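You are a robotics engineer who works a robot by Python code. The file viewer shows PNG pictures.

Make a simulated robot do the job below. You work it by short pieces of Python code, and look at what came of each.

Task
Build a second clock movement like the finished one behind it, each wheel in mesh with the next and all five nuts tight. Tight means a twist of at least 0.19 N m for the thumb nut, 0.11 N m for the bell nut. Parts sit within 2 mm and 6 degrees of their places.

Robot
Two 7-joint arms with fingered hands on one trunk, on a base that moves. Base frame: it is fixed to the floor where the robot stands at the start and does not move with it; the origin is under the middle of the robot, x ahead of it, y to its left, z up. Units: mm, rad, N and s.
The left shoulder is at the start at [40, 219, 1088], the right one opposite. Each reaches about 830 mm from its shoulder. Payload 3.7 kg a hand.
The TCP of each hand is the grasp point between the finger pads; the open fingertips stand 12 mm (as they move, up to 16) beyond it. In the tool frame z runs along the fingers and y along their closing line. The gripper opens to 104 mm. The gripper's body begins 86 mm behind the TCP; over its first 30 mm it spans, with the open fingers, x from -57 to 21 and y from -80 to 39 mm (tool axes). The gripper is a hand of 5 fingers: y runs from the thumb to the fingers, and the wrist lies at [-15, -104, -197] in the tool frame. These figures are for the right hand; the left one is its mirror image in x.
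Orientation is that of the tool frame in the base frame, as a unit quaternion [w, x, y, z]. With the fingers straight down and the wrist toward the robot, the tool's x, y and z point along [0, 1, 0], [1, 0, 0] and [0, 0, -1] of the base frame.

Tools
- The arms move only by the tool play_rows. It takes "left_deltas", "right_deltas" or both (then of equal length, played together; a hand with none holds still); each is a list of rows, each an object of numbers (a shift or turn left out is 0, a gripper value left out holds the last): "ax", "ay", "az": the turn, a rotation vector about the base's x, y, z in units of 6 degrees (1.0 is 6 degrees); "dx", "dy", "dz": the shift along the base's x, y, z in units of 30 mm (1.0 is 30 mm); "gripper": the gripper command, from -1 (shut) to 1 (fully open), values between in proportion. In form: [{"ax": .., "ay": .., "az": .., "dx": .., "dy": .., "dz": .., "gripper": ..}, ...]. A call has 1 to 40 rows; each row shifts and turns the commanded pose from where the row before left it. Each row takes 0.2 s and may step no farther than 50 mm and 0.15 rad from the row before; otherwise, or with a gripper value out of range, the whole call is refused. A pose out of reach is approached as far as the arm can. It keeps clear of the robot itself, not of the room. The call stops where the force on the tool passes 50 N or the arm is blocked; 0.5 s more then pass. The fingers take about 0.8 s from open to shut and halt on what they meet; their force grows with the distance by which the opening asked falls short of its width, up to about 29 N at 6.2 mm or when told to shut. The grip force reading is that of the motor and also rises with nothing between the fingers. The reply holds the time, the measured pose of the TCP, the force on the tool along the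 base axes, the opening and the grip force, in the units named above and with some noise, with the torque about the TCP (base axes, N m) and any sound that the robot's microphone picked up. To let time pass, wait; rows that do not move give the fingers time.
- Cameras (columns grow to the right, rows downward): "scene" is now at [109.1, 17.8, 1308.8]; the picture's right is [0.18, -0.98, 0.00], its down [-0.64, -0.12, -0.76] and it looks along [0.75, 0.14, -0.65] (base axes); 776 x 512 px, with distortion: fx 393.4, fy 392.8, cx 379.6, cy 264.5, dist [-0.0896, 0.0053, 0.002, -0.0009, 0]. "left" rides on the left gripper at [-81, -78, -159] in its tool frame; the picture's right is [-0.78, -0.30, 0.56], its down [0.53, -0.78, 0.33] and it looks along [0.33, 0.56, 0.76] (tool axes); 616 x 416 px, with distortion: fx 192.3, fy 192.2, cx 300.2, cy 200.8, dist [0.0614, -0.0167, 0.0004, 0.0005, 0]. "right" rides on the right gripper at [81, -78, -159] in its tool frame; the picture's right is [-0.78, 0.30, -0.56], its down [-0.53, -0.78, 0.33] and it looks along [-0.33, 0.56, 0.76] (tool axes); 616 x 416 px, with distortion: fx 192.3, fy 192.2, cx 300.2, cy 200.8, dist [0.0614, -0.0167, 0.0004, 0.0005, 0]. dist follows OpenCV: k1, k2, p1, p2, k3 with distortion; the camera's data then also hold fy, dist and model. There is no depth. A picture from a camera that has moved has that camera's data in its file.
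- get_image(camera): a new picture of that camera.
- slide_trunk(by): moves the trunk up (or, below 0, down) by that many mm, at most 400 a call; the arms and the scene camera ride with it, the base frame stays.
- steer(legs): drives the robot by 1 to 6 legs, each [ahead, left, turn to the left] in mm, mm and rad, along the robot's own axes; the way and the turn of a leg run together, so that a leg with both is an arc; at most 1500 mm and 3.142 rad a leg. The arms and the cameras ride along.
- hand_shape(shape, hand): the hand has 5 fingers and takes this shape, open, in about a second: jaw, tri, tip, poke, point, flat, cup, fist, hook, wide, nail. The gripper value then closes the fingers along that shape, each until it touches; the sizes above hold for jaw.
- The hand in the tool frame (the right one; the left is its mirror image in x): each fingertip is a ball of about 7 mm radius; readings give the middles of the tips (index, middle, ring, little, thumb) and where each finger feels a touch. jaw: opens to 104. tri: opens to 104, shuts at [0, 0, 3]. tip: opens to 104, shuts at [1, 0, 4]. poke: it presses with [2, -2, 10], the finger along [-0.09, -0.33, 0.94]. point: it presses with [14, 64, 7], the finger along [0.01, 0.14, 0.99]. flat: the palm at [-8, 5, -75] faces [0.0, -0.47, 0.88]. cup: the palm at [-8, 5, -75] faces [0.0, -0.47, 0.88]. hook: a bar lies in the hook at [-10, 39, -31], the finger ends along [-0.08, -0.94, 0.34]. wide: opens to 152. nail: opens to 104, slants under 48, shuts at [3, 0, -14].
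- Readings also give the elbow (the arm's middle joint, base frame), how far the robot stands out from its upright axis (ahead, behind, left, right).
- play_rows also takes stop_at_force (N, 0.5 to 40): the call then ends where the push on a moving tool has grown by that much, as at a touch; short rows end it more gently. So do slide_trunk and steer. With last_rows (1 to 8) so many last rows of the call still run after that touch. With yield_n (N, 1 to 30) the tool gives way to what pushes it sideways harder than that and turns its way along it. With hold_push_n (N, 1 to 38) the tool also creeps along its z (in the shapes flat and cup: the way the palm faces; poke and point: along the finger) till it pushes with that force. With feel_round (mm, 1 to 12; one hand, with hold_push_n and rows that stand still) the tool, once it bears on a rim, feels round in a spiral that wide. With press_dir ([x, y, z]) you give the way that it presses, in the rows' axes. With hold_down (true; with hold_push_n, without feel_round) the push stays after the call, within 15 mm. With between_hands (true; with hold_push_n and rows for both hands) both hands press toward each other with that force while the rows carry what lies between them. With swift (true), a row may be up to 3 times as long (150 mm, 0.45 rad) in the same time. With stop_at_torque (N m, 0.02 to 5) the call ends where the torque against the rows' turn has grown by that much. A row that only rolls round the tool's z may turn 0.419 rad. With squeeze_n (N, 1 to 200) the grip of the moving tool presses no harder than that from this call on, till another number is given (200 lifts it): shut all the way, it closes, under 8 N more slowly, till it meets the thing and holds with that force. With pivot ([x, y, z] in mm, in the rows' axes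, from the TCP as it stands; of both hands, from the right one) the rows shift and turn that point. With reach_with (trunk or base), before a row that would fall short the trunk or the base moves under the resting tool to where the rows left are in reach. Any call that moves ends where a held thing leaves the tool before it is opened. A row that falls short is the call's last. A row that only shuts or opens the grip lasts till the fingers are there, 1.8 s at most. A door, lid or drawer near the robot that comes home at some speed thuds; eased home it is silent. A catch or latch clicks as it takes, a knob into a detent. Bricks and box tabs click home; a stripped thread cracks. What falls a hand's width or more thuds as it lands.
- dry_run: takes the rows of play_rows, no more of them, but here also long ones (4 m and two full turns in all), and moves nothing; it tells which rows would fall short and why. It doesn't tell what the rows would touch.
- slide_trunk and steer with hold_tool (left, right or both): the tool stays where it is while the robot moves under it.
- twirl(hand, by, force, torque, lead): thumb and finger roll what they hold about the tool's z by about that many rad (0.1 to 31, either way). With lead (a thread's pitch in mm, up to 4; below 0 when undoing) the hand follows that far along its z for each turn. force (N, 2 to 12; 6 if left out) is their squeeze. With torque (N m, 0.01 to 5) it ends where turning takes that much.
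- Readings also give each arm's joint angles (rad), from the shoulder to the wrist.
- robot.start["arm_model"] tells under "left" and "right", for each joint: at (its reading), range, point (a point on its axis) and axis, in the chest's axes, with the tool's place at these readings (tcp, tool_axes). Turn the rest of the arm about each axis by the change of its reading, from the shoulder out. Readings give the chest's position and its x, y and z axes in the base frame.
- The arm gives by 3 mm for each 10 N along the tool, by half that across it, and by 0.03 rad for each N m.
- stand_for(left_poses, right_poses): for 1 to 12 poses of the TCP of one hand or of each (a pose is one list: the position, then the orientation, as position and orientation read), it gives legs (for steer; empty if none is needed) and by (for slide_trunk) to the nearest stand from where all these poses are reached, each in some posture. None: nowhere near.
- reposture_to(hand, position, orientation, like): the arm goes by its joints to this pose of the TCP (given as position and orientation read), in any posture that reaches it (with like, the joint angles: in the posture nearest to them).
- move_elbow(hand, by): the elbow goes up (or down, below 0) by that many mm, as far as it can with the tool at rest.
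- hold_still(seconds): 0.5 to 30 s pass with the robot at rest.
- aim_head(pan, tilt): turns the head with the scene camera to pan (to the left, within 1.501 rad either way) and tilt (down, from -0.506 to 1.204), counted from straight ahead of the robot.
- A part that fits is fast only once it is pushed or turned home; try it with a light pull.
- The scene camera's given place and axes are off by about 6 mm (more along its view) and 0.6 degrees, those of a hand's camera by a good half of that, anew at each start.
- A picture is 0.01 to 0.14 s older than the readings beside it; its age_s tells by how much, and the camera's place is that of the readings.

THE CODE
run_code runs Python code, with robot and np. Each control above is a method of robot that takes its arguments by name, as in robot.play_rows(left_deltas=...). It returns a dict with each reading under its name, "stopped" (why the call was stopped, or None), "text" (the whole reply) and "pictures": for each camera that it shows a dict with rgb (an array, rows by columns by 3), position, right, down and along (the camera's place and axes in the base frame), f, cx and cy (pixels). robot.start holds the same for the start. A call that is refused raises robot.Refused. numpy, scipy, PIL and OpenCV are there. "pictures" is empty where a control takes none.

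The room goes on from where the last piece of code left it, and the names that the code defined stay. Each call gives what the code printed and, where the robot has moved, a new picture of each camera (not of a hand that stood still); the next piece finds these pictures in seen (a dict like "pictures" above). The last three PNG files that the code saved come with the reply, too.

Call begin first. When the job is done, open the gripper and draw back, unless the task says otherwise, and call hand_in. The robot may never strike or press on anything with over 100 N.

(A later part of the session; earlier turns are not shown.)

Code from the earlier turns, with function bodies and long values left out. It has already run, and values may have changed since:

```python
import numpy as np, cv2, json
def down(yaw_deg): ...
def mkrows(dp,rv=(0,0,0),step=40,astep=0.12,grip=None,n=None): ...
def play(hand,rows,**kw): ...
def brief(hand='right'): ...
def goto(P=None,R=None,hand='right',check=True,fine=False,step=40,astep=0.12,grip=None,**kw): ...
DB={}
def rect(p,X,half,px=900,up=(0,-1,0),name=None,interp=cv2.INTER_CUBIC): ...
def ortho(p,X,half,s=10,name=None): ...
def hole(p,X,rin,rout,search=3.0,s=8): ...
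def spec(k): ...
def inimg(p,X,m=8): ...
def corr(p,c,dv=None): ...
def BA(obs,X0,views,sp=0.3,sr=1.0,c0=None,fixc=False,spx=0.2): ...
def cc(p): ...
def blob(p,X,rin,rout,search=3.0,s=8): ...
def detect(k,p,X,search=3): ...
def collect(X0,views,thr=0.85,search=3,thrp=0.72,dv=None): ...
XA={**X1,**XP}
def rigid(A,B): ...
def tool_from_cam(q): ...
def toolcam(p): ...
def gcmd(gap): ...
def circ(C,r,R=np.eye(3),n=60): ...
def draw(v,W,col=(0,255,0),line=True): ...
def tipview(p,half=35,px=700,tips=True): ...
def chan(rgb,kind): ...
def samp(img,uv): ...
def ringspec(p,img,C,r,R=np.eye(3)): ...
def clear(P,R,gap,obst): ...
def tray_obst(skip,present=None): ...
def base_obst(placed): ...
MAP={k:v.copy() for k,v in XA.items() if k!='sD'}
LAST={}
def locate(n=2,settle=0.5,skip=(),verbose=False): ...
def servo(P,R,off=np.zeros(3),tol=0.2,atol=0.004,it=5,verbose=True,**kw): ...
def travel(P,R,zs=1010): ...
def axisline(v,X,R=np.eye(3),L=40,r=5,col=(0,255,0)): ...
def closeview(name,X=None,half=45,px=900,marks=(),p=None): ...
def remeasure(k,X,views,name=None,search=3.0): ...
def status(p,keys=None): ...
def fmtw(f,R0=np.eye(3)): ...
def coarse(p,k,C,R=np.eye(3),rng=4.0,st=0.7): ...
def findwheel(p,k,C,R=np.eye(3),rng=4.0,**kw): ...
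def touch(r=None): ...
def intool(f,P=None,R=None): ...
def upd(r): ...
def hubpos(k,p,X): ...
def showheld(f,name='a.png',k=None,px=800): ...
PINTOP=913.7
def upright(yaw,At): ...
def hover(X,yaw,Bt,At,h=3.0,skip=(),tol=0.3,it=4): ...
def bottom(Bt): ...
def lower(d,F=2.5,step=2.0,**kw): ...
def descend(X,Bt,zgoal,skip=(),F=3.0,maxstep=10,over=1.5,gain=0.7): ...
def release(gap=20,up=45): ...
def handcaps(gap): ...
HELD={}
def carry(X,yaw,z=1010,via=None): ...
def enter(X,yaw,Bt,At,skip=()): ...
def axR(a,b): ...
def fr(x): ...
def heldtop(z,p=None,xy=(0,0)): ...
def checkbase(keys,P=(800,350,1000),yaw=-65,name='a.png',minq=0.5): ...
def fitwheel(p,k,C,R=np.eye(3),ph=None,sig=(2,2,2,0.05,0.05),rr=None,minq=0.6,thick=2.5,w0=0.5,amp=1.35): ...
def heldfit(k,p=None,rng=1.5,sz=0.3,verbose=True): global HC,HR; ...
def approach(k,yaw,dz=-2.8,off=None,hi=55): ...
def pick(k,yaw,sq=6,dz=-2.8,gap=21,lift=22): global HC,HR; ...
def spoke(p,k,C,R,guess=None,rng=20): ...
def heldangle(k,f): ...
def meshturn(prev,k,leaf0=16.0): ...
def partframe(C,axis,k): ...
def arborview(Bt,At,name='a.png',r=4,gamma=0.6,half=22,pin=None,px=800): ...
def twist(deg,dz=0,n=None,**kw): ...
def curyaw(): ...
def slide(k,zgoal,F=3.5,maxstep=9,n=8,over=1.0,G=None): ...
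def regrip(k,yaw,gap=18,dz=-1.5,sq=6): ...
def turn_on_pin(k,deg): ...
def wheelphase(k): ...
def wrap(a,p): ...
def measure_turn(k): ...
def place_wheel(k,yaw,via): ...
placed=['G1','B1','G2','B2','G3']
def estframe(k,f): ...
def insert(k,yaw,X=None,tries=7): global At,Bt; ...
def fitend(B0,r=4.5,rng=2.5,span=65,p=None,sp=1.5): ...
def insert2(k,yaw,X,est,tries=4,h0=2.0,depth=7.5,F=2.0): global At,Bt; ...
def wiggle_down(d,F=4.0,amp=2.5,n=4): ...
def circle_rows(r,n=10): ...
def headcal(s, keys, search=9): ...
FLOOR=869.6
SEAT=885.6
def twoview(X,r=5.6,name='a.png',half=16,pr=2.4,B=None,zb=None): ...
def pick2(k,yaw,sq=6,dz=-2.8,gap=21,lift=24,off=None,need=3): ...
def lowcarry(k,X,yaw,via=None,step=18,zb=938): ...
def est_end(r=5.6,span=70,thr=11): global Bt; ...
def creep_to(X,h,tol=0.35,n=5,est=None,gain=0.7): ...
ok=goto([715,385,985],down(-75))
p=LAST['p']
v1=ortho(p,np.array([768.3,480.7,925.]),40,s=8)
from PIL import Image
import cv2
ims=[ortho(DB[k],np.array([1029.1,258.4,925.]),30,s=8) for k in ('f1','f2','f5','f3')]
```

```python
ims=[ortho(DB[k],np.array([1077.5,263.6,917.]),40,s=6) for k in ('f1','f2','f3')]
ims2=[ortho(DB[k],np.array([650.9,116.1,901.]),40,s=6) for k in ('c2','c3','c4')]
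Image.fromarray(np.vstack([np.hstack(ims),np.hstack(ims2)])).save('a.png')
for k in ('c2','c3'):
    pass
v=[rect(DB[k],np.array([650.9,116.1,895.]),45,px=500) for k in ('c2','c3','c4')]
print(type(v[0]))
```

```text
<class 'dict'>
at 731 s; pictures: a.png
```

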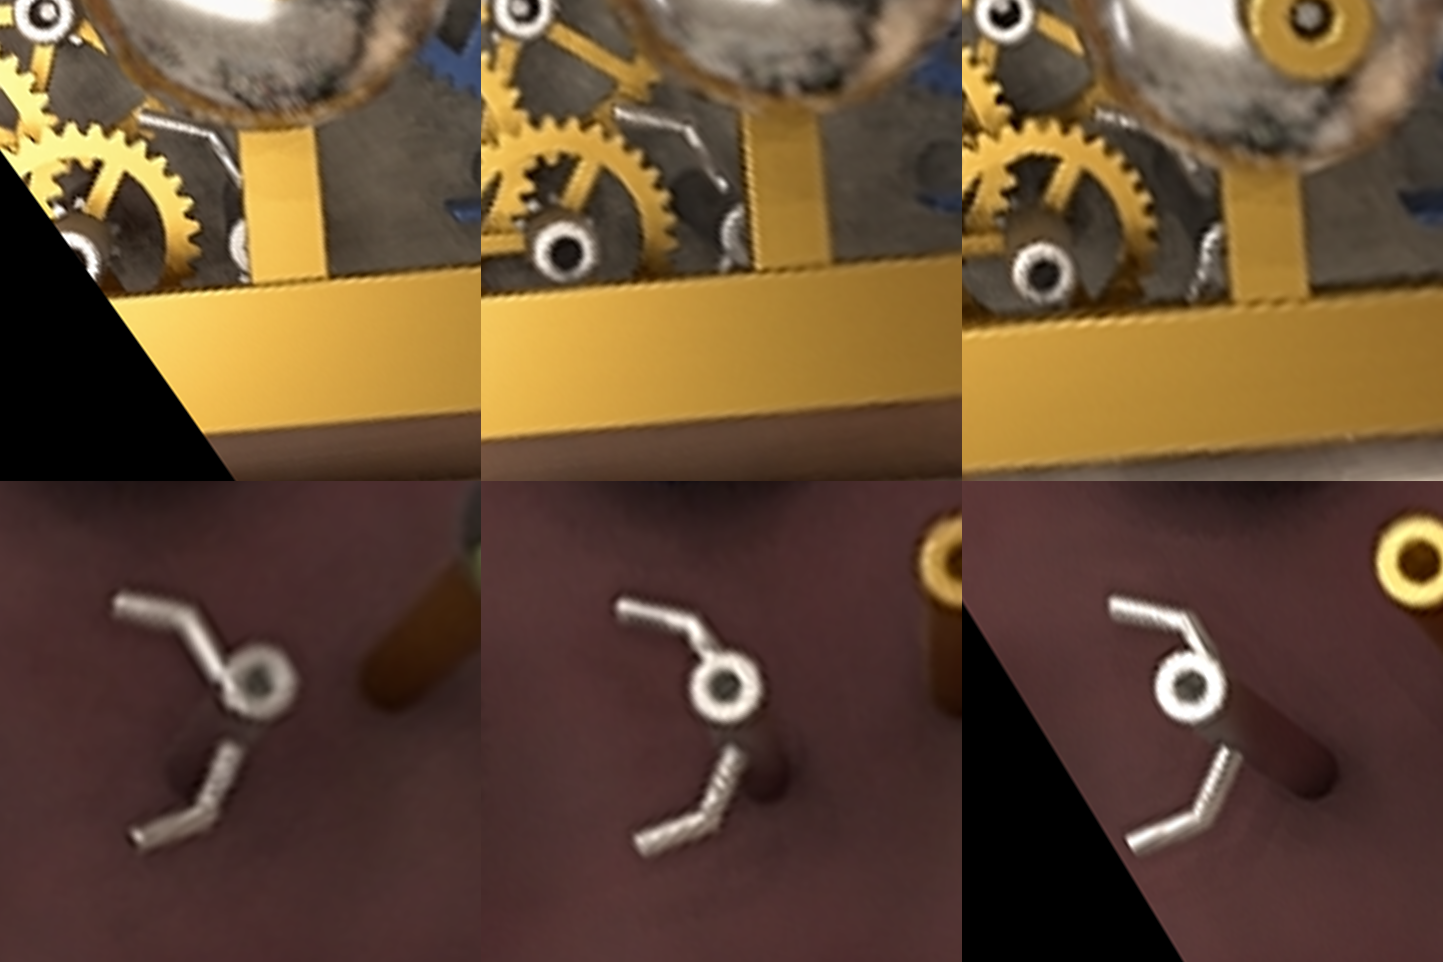

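```python
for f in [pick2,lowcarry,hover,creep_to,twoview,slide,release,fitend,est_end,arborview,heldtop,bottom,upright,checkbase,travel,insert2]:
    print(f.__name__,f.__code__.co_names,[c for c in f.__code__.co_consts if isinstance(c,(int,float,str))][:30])
for yaw in (-90,-81,-70,-60):
    print(yaw,clear(XA['ANC']+[0,0,-2.8],down(yaw),21,tray_obst('ANC')), clear(np.r_[XA['pANC'][:2],931.4-2.8],down(yaw+0.5),16,base_obst(placed)))
```

```text
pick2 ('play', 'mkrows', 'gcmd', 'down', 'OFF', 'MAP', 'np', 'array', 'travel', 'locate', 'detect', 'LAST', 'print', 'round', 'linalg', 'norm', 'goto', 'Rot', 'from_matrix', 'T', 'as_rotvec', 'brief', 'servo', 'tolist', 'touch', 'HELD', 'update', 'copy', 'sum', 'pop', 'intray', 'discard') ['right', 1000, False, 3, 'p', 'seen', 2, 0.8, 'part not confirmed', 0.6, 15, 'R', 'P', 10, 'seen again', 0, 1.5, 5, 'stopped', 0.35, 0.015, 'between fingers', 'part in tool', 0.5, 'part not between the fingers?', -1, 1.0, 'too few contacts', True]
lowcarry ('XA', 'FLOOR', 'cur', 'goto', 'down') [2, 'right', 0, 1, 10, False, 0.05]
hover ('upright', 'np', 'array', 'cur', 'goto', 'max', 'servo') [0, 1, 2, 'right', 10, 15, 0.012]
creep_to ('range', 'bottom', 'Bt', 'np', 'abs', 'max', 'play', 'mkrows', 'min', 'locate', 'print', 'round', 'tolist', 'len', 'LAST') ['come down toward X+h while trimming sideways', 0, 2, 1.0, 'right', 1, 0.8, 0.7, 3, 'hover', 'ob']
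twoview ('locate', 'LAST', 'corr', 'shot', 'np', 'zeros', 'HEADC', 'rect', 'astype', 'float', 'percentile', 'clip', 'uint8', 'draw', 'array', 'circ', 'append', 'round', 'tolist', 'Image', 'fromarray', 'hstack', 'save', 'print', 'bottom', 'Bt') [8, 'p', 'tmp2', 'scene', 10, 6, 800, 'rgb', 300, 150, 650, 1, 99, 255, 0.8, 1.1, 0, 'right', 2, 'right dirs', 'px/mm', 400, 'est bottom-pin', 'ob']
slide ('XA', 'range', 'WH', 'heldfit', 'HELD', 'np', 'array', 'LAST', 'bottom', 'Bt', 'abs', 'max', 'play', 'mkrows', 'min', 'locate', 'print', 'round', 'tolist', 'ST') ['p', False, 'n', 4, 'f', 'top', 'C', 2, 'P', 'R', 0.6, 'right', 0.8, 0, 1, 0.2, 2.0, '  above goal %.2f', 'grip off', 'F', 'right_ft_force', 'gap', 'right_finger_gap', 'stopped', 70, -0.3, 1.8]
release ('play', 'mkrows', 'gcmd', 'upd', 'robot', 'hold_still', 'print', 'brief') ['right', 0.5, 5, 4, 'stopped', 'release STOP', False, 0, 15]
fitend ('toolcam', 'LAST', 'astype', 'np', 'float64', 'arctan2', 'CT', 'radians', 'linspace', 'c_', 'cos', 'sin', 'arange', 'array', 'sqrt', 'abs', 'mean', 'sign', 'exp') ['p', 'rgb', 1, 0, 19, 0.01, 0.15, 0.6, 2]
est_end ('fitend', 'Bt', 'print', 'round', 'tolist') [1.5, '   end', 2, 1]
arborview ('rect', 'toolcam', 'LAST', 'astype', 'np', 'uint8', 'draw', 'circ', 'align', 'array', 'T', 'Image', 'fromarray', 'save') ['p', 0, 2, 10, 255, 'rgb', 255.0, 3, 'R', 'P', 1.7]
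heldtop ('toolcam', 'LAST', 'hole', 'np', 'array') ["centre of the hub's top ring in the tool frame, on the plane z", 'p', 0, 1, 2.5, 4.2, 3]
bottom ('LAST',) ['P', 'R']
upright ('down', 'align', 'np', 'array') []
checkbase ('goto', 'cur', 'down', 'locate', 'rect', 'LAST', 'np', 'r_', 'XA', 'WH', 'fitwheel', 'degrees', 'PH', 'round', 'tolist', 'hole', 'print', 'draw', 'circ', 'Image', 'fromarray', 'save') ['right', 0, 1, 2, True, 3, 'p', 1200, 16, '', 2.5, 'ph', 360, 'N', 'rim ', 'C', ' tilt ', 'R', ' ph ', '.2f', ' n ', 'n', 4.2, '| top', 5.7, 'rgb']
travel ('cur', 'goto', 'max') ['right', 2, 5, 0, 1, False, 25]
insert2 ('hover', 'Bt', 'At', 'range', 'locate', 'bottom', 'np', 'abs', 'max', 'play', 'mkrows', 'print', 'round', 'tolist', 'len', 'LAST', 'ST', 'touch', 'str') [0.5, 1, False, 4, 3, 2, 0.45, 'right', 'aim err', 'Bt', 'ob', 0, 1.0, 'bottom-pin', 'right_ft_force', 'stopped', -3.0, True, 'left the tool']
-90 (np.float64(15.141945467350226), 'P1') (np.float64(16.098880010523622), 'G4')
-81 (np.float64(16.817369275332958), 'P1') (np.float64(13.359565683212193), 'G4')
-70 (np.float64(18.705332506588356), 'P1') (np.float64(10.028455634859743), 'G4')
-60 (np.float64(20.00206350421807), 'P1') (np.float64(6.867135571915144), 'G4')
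at 731 s; pictures: none, as the robot has not moved
```

```python
r=pick2('ANC',-81)
print(r); print(brief()); print(HELD)
```

```text
seen [ 0.3 -0. ] 0.85
seen again [0.4 0.2] 0.7
between fingers [0.4 0.4] 0.71 part in tool [-0.33, 0.09, -2.32] None
t=746.9 right p=[651.5 116.6 912.7] yaw=-80.8 z=(0.004,-0.006,-1.000) F=[-0.1, -0.4, 0.1] T=[-0.03, -0.02, 0.0] gap=2.9 gf=4.5 stop=None [[3.1, 6.2, 4.2], [-5.3, 6.4, 4.2], None, None, [0.2, -3.2, 2.8]]
t=749.0 right p=[650.9 115.4 937.6] yaw=-80.8 z=(0.004,-0.006,-1.000) F=[0.6, 0.0, 0.6] T=[-0.02, 0.02, -0.01] gap=3.0 gf=4.3 stop=None [[3.7, 4.5, 3.6], [-5.1, 4.4, 3.3], None, None, [0.2, -3.7, 2.8]]
True
t=749.6 right p=[650.9 115.6 937.3] yaw=-80.8 z=(0.004,-0.006,-1.000) F=[-0.3, 1.0, -0.7] T=[0.02, 0.0, 0.02] gap=3.0 gf=4.0 stop=None
{'k': 'ANC', 'top': array([-0.4,  0.2, -2.3]), 'Rpick': array([[ 1. ,  0.2,  0. ],
       [ 0.2, -1. , -0. ],
       [ 0. ,  0. , -1. ]]), 'f': None, 'ph_tray': np.float64(9.01628779358842)}
at 750 s; pictures: scene, right
```

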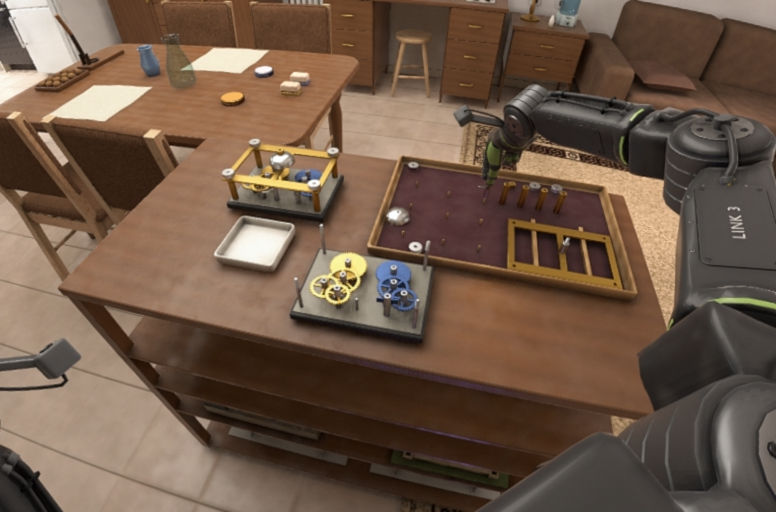

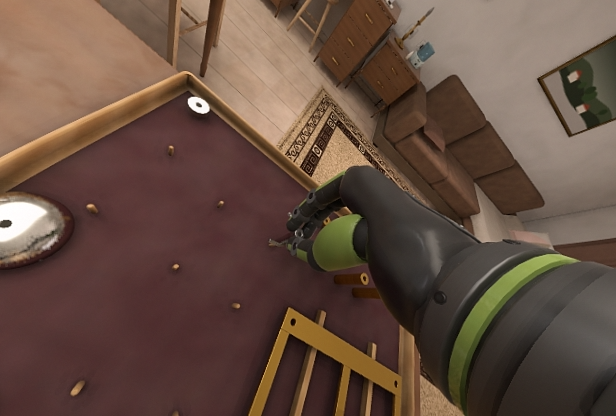

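```python
Bt=np.array([0,0,HELD['top'][2]+XA['ANC'][2]-FLOOR]);At=np.array([0,0,1.]);G=np.array([0,0,0.])
print(Bt)
print(lowcarry('ANC',np.array([818,478,913.7]),-80.4,via=(795,335,-80.4),zb=936))
print(brief(),touch())
locate(verbose=True)
arborview(Bt,At,r=5.6,half=35)
```

```text
[ 0.   0.  43.5]
True
t=756.9 right p=[816.5 478.9 980.7] yaw=-80.4 z=(-0.000,0.002,-1.000) F=[0.6, 0.7, -0.6] T=[0.02, 0.01, 0.03] gap=3.0 gf=3.8 stop=None [[4.3, 6.2, 3.9], [-6.4, 4.3, 3.9], None, None, [-0.1, -2.9, 3.1]]
loc [816.8 478.1 980.3] read [816.6 478.6 980.8] cam [817.6 478.3 980.7] n 7 rms 0.25
at 757 s; pictures: scene, right, a.png
```

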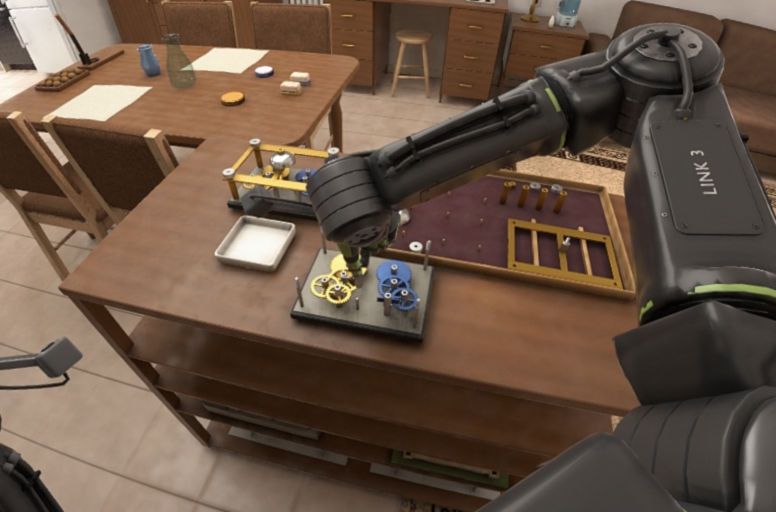

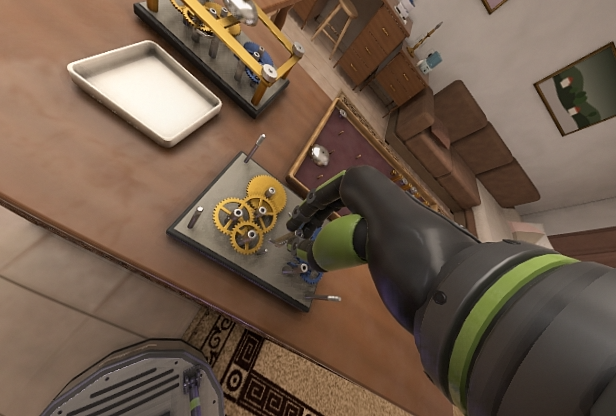

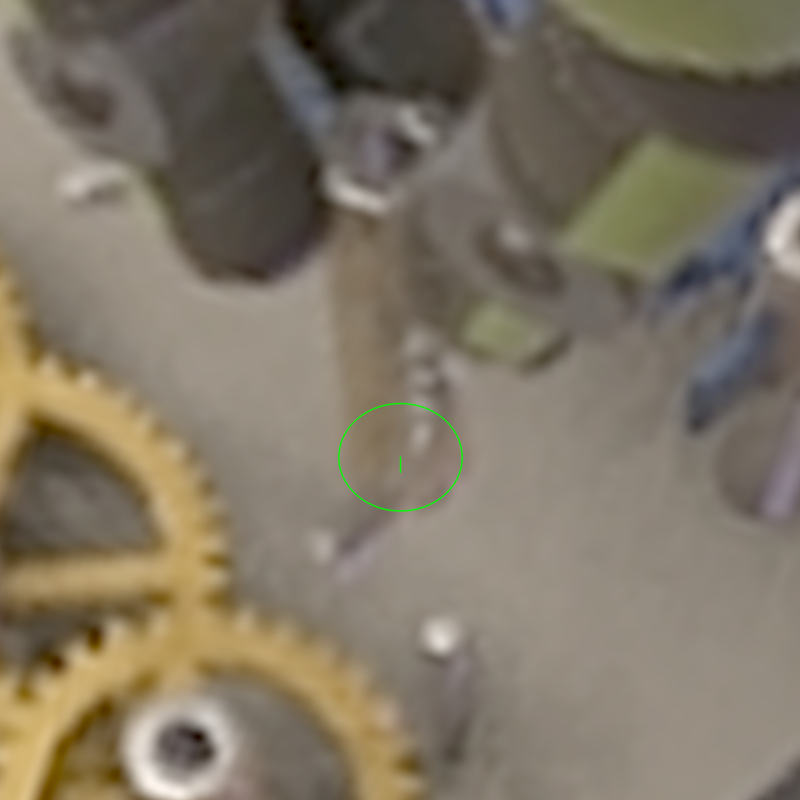

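```python
goto([876,413,981],down(-80.4),step=18)
print(brief(),touch())
locate(n=6,verbose=True)
print(fitend(Bt,r=5.6,rng=3,span=70))
print(heldtop(HELD['top'][2]))
arborview(Bt,At,r=5.6,half=30)
```

```text
t=758.9 right p=[876.4 412.7 979.8] yaw=-80.2 z=(-0.002,-0.002,-1.000) F=[-0.8, -0.9, -0.6] T=[0.01, 0.02, 0.0] gap=3.0 gf=5.2 stop=None [[3.4, 6.7, 3.7], [-4.7, 5.0, 3.4], None, None, [-1.0, -2.6, 3.0]]
loc [877.  412.8 979.9] read [876.6 412.6 980.2] cam [877.3 413.  981.2] n 11 rms 0.20
(array([-0.5,  1.5, 43.5]), np.float64(8.84440631167273))
(array([ 0.2,  0.4, -2.3]), 0.5807930827140808)
at 759 s; pictures: scene, right, a.png
```

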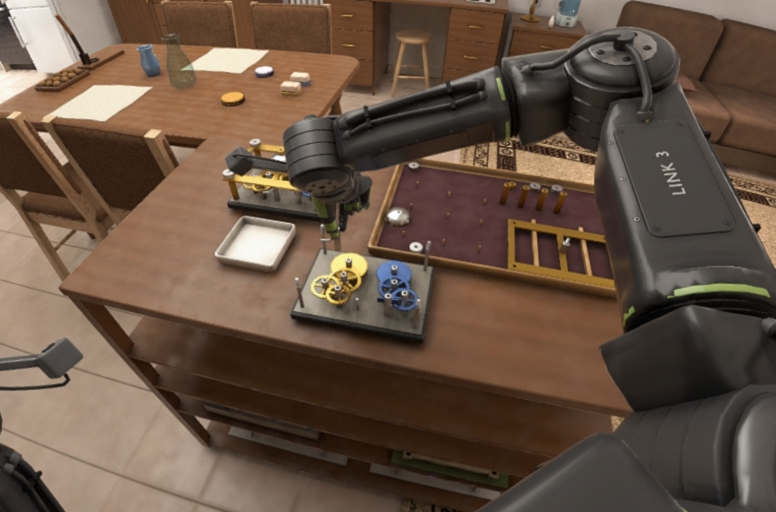

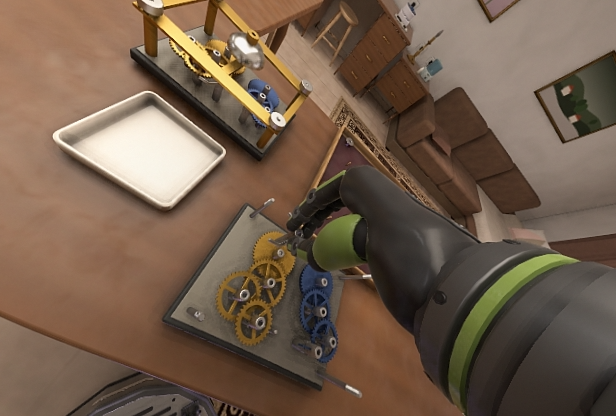

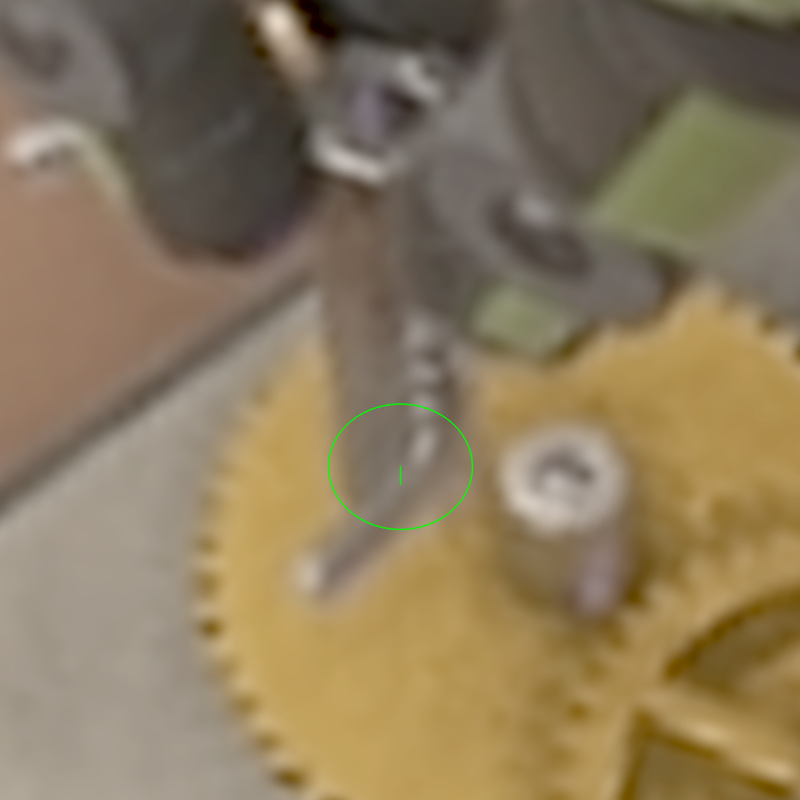

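```python
Bt=np.array([-0.2,0.6,43.5]);At=np.array([0,0,1.]);G=np.array([0,0.2,0.])
X=np.r_[XA['pANC'][:2],PINTOP]
goto([818,470,981],down(-80.4),step=18)
MAP.pop('pANC',None)
hover(X,-80.4,Bt,At,h=5)
creep_to(X,1.8)
print(brief(),touch())
twoview(X)
```

```text
err [0.46, 0.74, -4.18] [7.1, -1.7, -2.8] n 5 rms 0.14
  err [0.84, -0.32, -0.42] [7.3, -1.6, -2.6] n 5 rms 0.16
  err [-0.2, 0.14, 0.21] [7.0, -1.4, -3.0] n 5 rms 0.15
hover [-0.01, 0.05, 1.91] 6
t=767.7 right p=[817.9 488.2 959. ] yaw=-80.4 z=(-0.001,-0.008,-1.000) F=[-0.1, 0.3, -1.0] T=[0.03, -0.01, -0.01] gap=3.0 gf=4.6 stop=None [[3.7, 5.2, 3.1], [-4.3, 5.1, 4.1], None, None, [-0.1, -2.9, 2.9]]
right dirs [[-0.82, 0.58], [-0.93, -0.36]] px/mm 25.0 est bottom-pin [-0.   0.1  1.9] ['sA', 'sB', 'a_G2', 'a_G3', 'sD', 'a_G4']
at 768 s; pictures: scene, right, a.png
```

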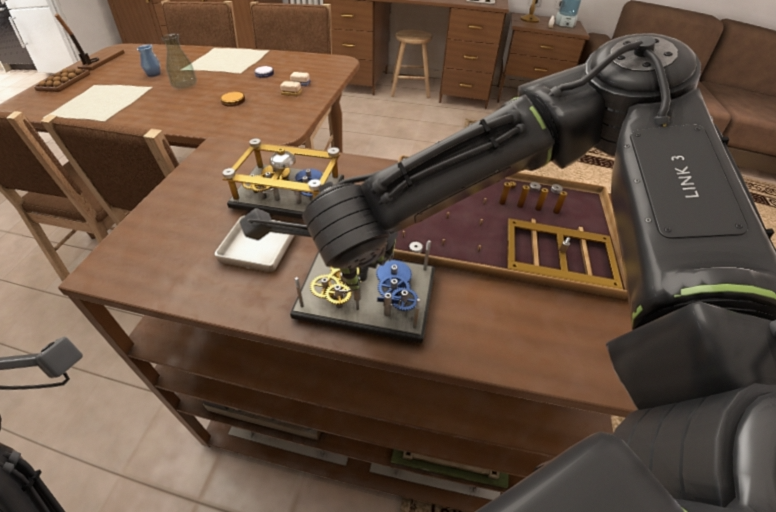

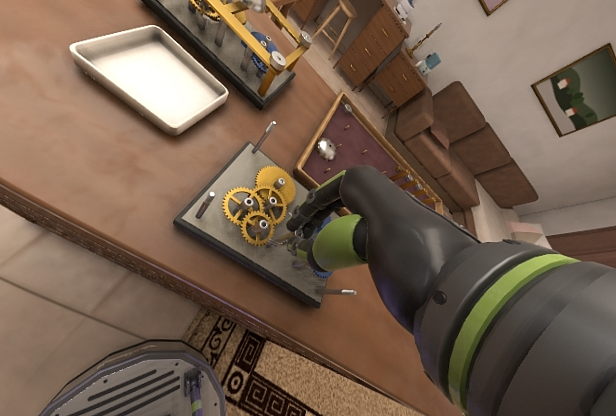

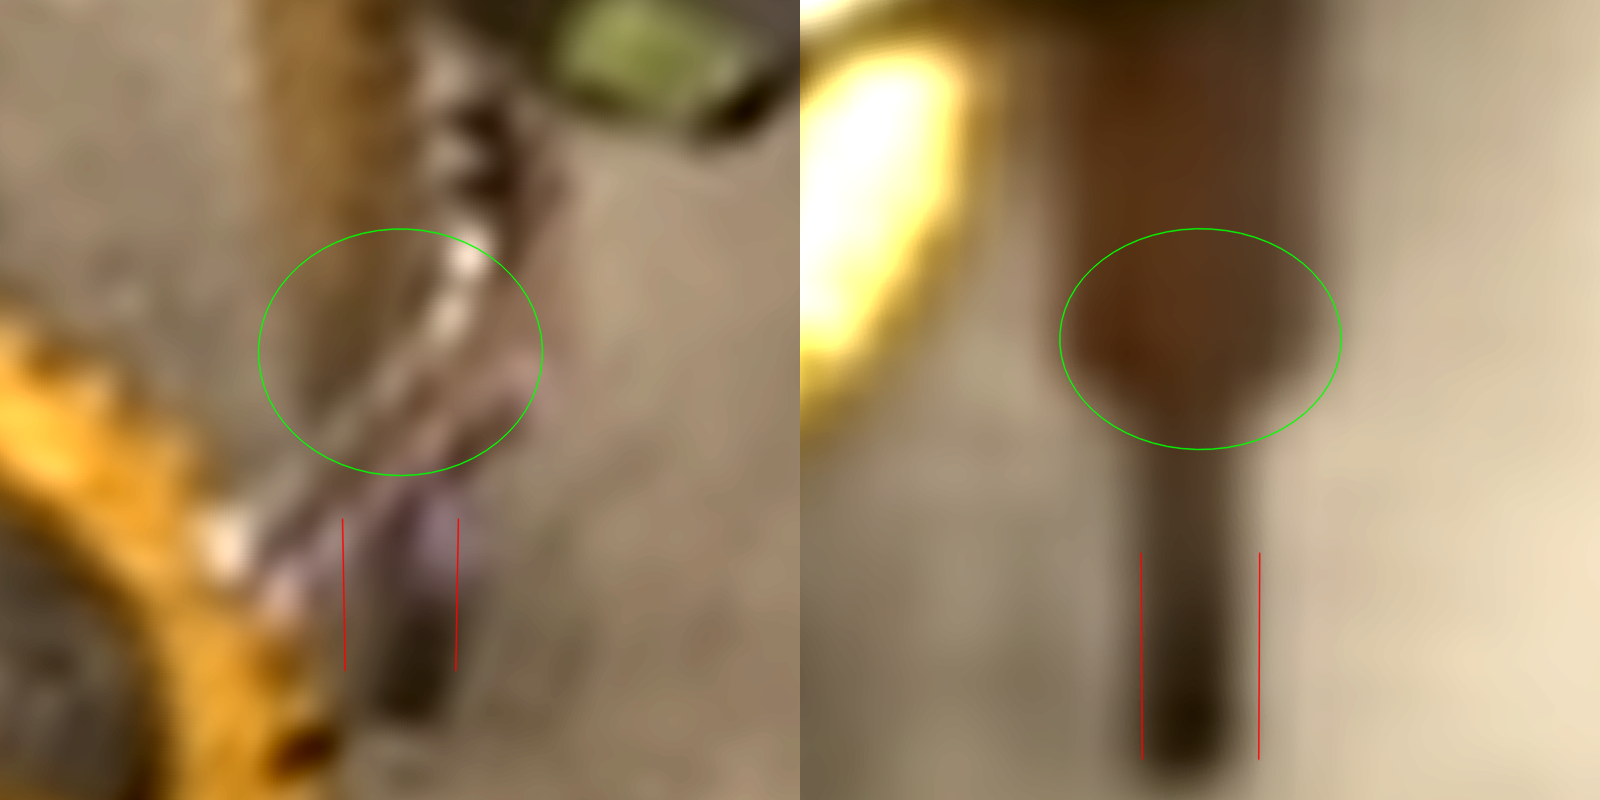

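```python
play('right',mkrows([0,0,-8],n=8),stop_at_force=4)
print(brief(),touch())
locate(n=3,verbose=True)
print(bottom(Bt)-X)
```

```text
t=770.0 right p=[816.7 487.5 952.4] yaw=-80.4 z=(-0.001,-0.008,-1.000) F=[-0.4, 0.2, -1.1] T=[0.01, 0.02, -0.05] gap=3.0 gf=3.9 stop=None [[4.1, 5.7, 5.0], [-4.8, 4.7, 3.9], None, None, [0.7, -2.9, 2.4]]
loc [816.2 486.7 951.8] read [816.7 487.5 952.4] cam [816.3 487.4 952.3] n 5 rms 0.18
[-0.5 -0.2 -5.4]
at 771 s; pictures: scene, right
```

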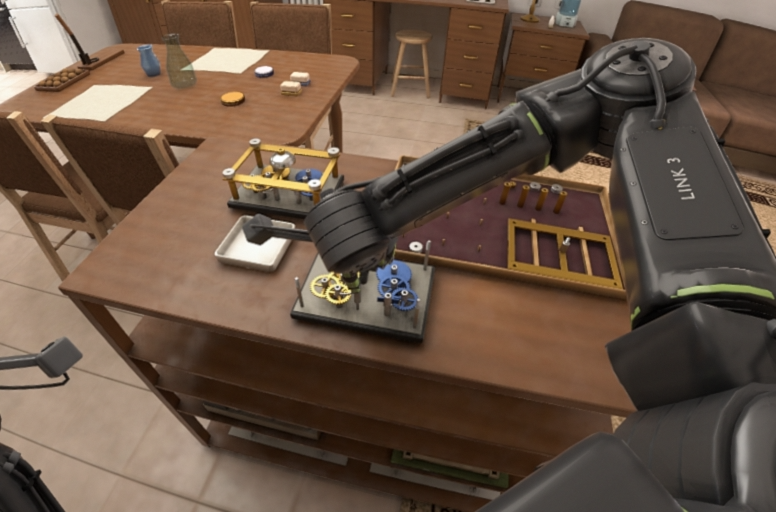

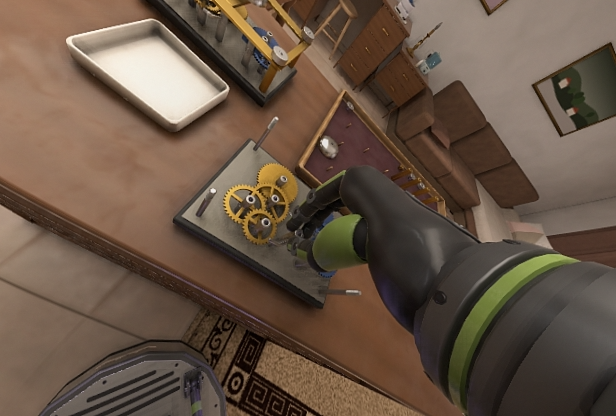

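```python
slide('ANC',SEAT+6,G=G)
print(brief(),touch())
locate(n=6,verbose=True)
h=bottom(Bt)[2]-SEAT
print(h)
o=ortho(LAST['p'],np.array([828,487,916.8+h]),35,s=12)
Image.fromarray(o).save('a.png')
```

```text
above goal 7.04 grip off [-0.15, 0.39] F [0.6, 0.1, 0.2] gap 3.0 None
  above goal -0.39 grip off [-0.25, 0.45] F [-0.5, 0.8, -0.5] gap 3.0 None
t=774.2 right p=[815.9 486.7 934.3] yaw=-80.4 z=(-0.001,-0.008,-1.000) F=[-0.5, 0.8, -0.5] T=[0.0, 0.07, 0.02] gap=3.0 gf=4.1 stop=None [[4.1, 4.8, 3.5], [-4.4, 5.5, 4.4], None, None, [-1.1, -4.2, 3.0]]
loc [816.3 486.6 934.7] read [816.  486.7 934.4] cam [816.3 486.6 935.1] n 4 rms 0.17
5.640692134236701
at 775 s; pictures: scene, right, a.png
```

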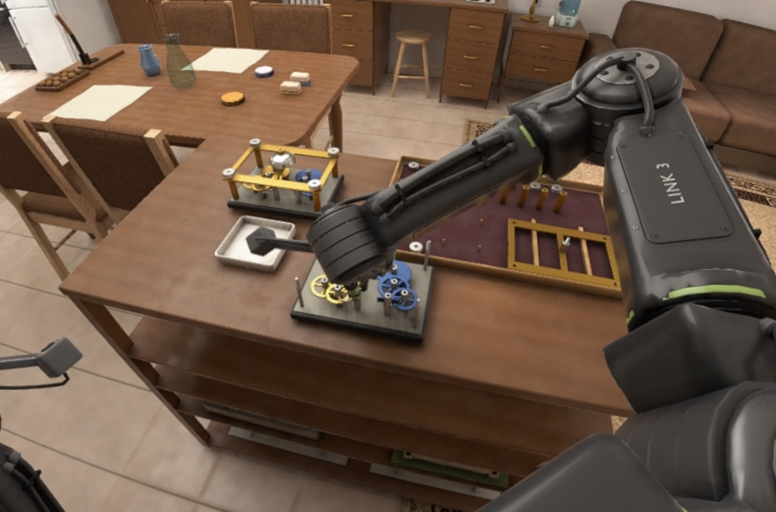

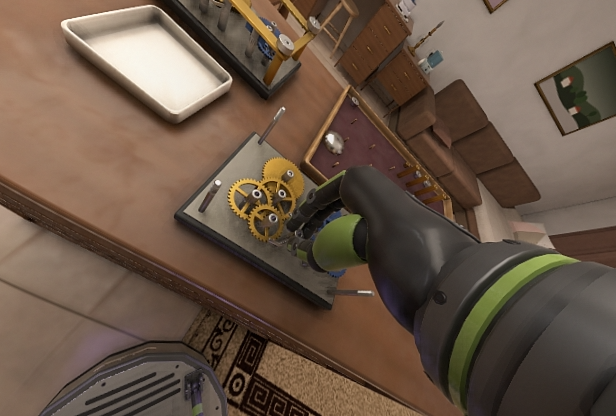

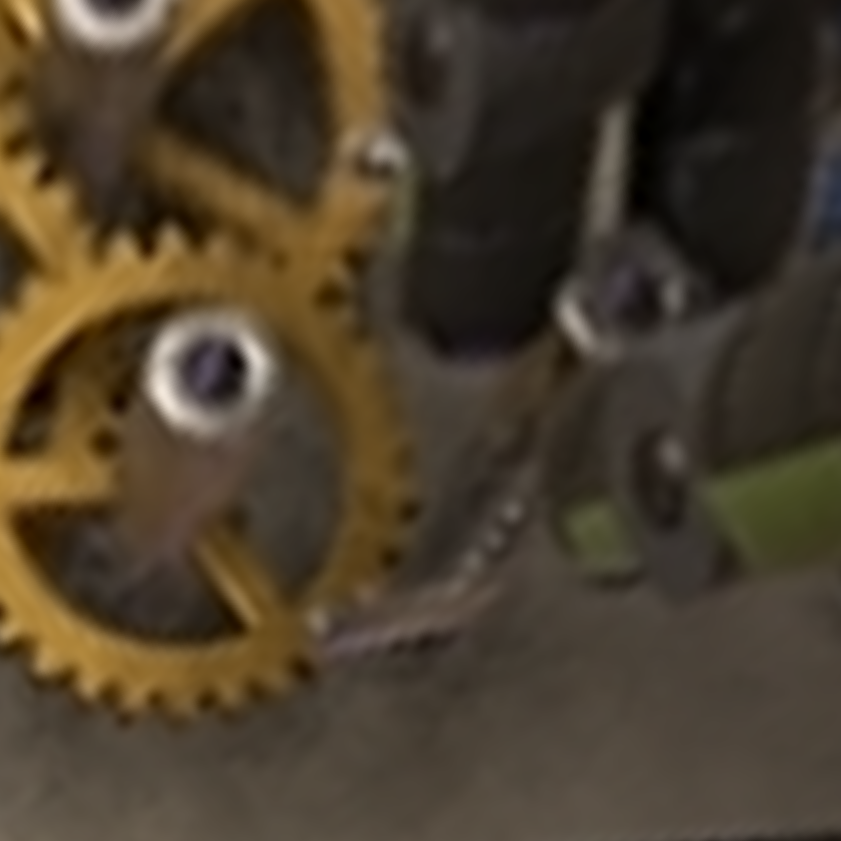

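```python
twist(11,n=5)
print(brief(),touch())
locate(n=6,verbose=True)
h=bottom(Bt)[2]-SEAT
print(h,bottom(Bt)-X)
o=ortho(LAST['p'],np.array([828,487,916.8+h]),35,s=12).copy()
def opx(x,y,C=(828,487),s=12,half=35): return (int(round((half-(x-C[0]))*s)),int(round((half+(y-C[1]))*s)))
for a in (5.4+47.5,5.4-47.5):
    cv2.circle(o,opx(816.6+26.5*np.cos(np.radians(a)),486+26.5*np.sin(np.radians(a))),14,(0,255,0),1)
Image.fromarray(o).save('a.png')
```

```text
t=776.2 right p=[817.6 487.1 933.1] yaw=-69.2 z=(-0.003,-0.007,-1.000) F=[-1.2, 1.4, -0.6] T=[0.03, 0.01, -0.03] gap=2.9 gf=4.7 stop=None [[4.3, 4.4, 3.6], [-6.4, 4.6, 3.7], None, None, [-1.1, -4.4, 3.4]]
loc [817.5 486.2 933.9] read [817.8 487.2 933.2] cam [817.1 486.  933.4] n 6 rms 0.17
4.789345755215663 [  0.8  -0.6 -23.3]
at 777 s; pictures: scene, right, a.png
```

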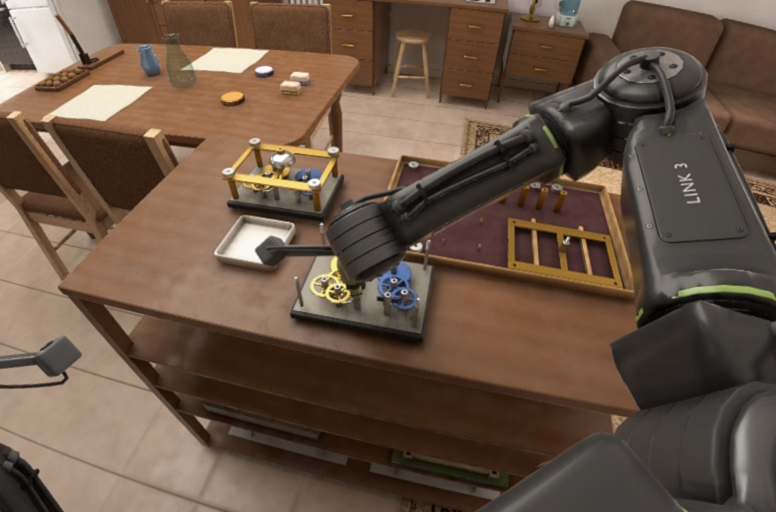

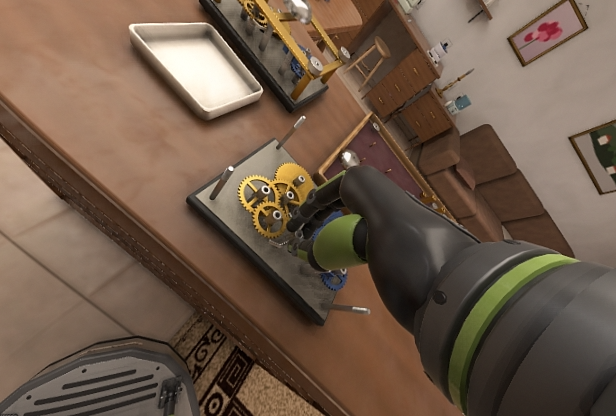

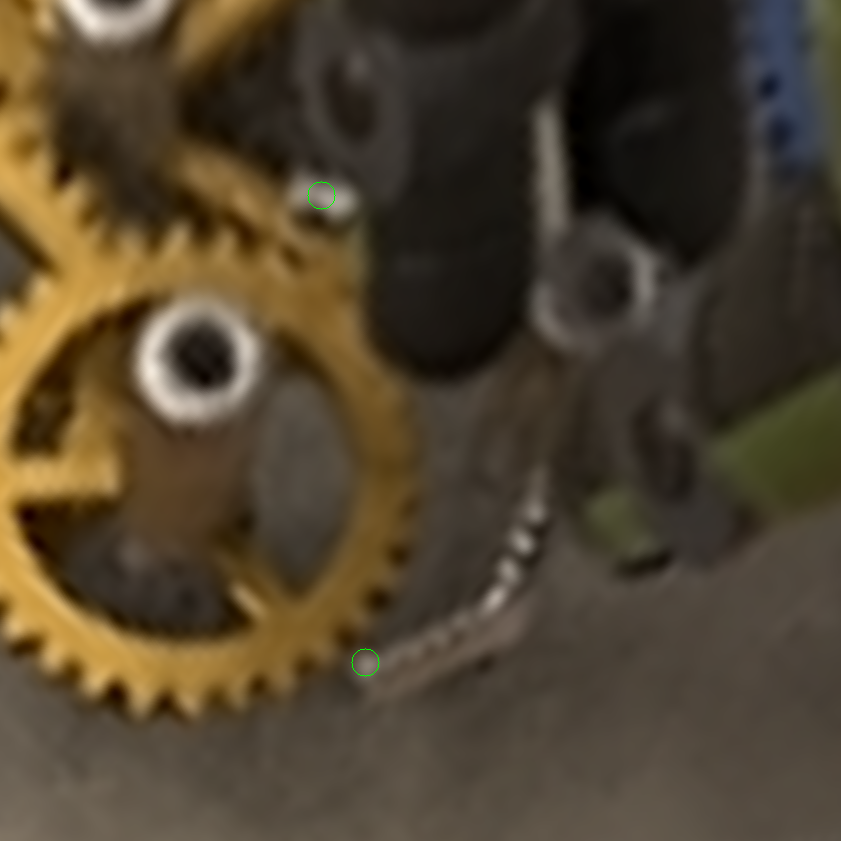

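```python
slide('ANC',SEAT,G=G)
print(brief(),touch())
locate(n=6,verbose=True)
h=bottom(Bt)[2]-SEAT
print(h,bottom(Bt)-X)
o=ortho(LAST['p'],np.array([828,487,916.8+max(h,0)]),35,s=12).copy()
for a in (5.4+47.5,5.4-47.5):
    cv2.circle(o,opx(816.6+26.5*np.cos(np.radians(a)),486+26.5*np.sin(np.radians(a))),14,(0,255,0),1)
Image.fromarray(o).save('a.png')
```

```text
above goal 0.48 grip off [-0.02, 0.46] F [-1.1, 1.5, 1.7] gap 1.3 None
  above goal -0.10 grip off [0.12, 0.27] F [-0.2, 2.7, 3.9] gap 1.5 None
t=779.9 right p=[816.2 485.3 929. ] yaw=-69.2 z=(-0.001,-0.008,-1.000) F=[-0.2, 2.7, 3.9] T=[0.0, 0.03, -0.02] gap=1.5 gf=5.6 stop=None [[4.7, 4.6, 3.7], [-6.0, 5.5, 3.8], None, None, [-1.8, -3.7, 2.9]]
loc [816.6 486.4 929. ] read [816.2 485.3 929. ] cam [817.4 485.8 929.4] n 6 rms 0.19
-0.12937401753561062 [  0.1  -0.5 -28.2]
at 780 s; pictures: scene, right, a.png
```

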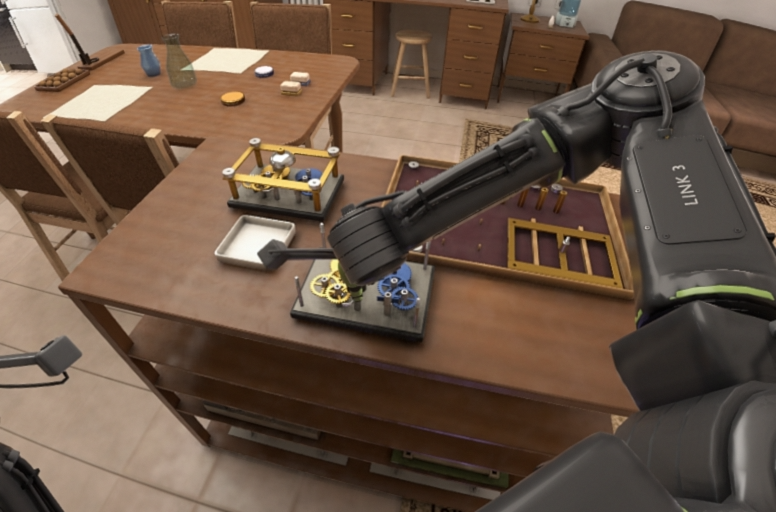

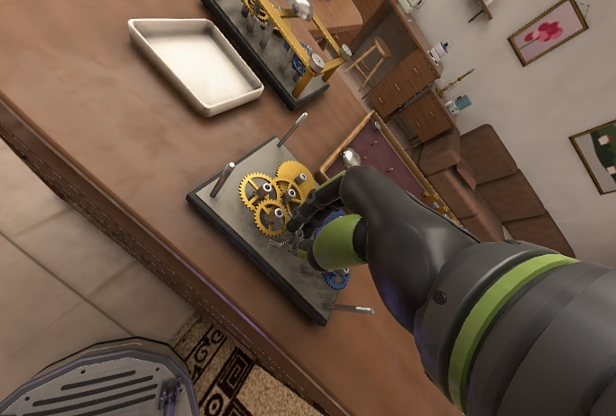

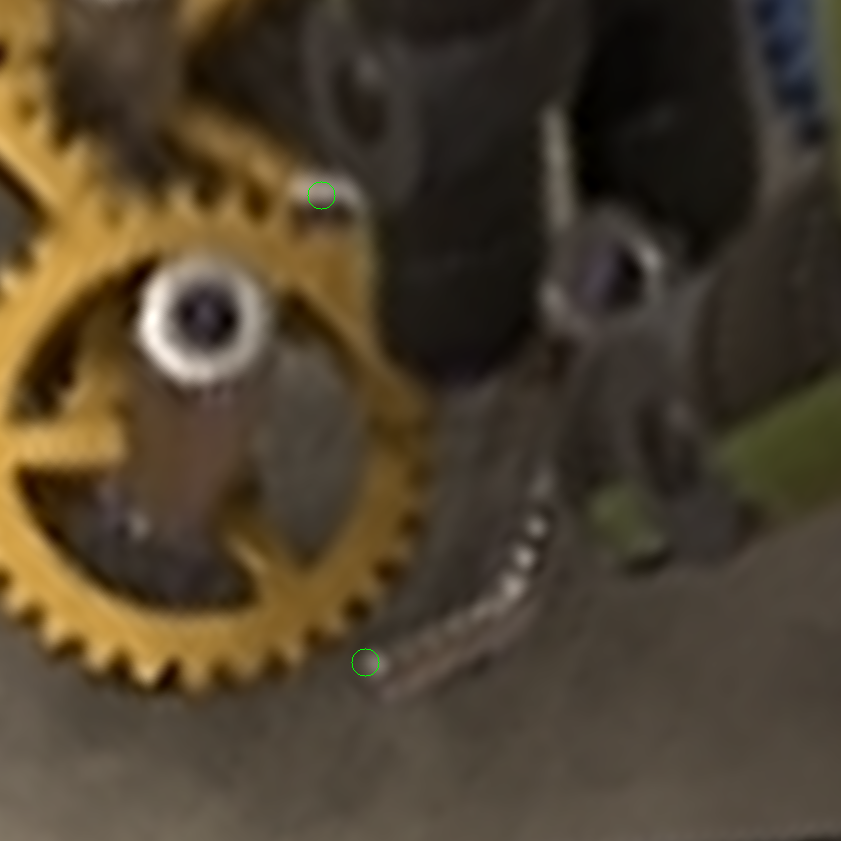

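```python
play('right',mkrows([0,0.4,0.5],n=2))
print(brief())
release(gap=15,up=50)
MAP['a_ANC']=np.r_[XA['pANC'][:2],931.4]
placed.append('ANC')
goto([772,388,988],down(-75))
locate(n=5,verbose=True)
print(status(LAST['p']))
o=ortho(LAST['p'],np.array([828,487,916.8]),35,s=12).copy()
for a in (5.4+47.5,5.4-47.5):
    cv2.circle(o,opx(816.6+26.5*np.cos(np.radians(a)),486+26.5*np.sin(np.radians(a))),14,(0,255,0),1)
o2=ortho(DB['f2'],np.array([828+261,487-222.4,916.8]),35,s=12).copy()
for a in (5.4+47.5,5.4-47.5):
    cv2.circle(o2,opx(816.6+26.5*np.cos(np.radians(a)),486+26.5*np.sin(np.radians(a))),14,(0,255,0),1)
Image.fromarray(np.hstack([o,o2])).save('a.png')
```

```text
t=780.9 right p=[816.2 485.3 929. ] yaw=-69.2 z=(-0.001,-0.008,-1.000) F=[-1.2, 2.3, 4.0] T=[-0.01, 0.0, -0.01] gap=1.5 gf=5.7 stop=None
loc [771.9 387.7 987.6] read [771.2 387.7 988.2] cam [771.7 388.9 988.2] n 10 rms 0.23
BELL:0.93/0.6 N2:0.39/3.5 sA:0.96/0.2 sB:0.89/0.4 sC:0.49/1.0 a_G2:0.93/0.0 a_B2:0.89/0.2 a_G3:0.97/0.2 f_N3:0.86/0.5 f_B3:0.45/3.1 sD:0.00/3.7 a_B3:0.90/0.2 a_G4:0.96/0.1 a_FLY:0.89/0.3 a_ANC:0.96/0.3
None
at 788 s; pictures: scene, right, a.png
```

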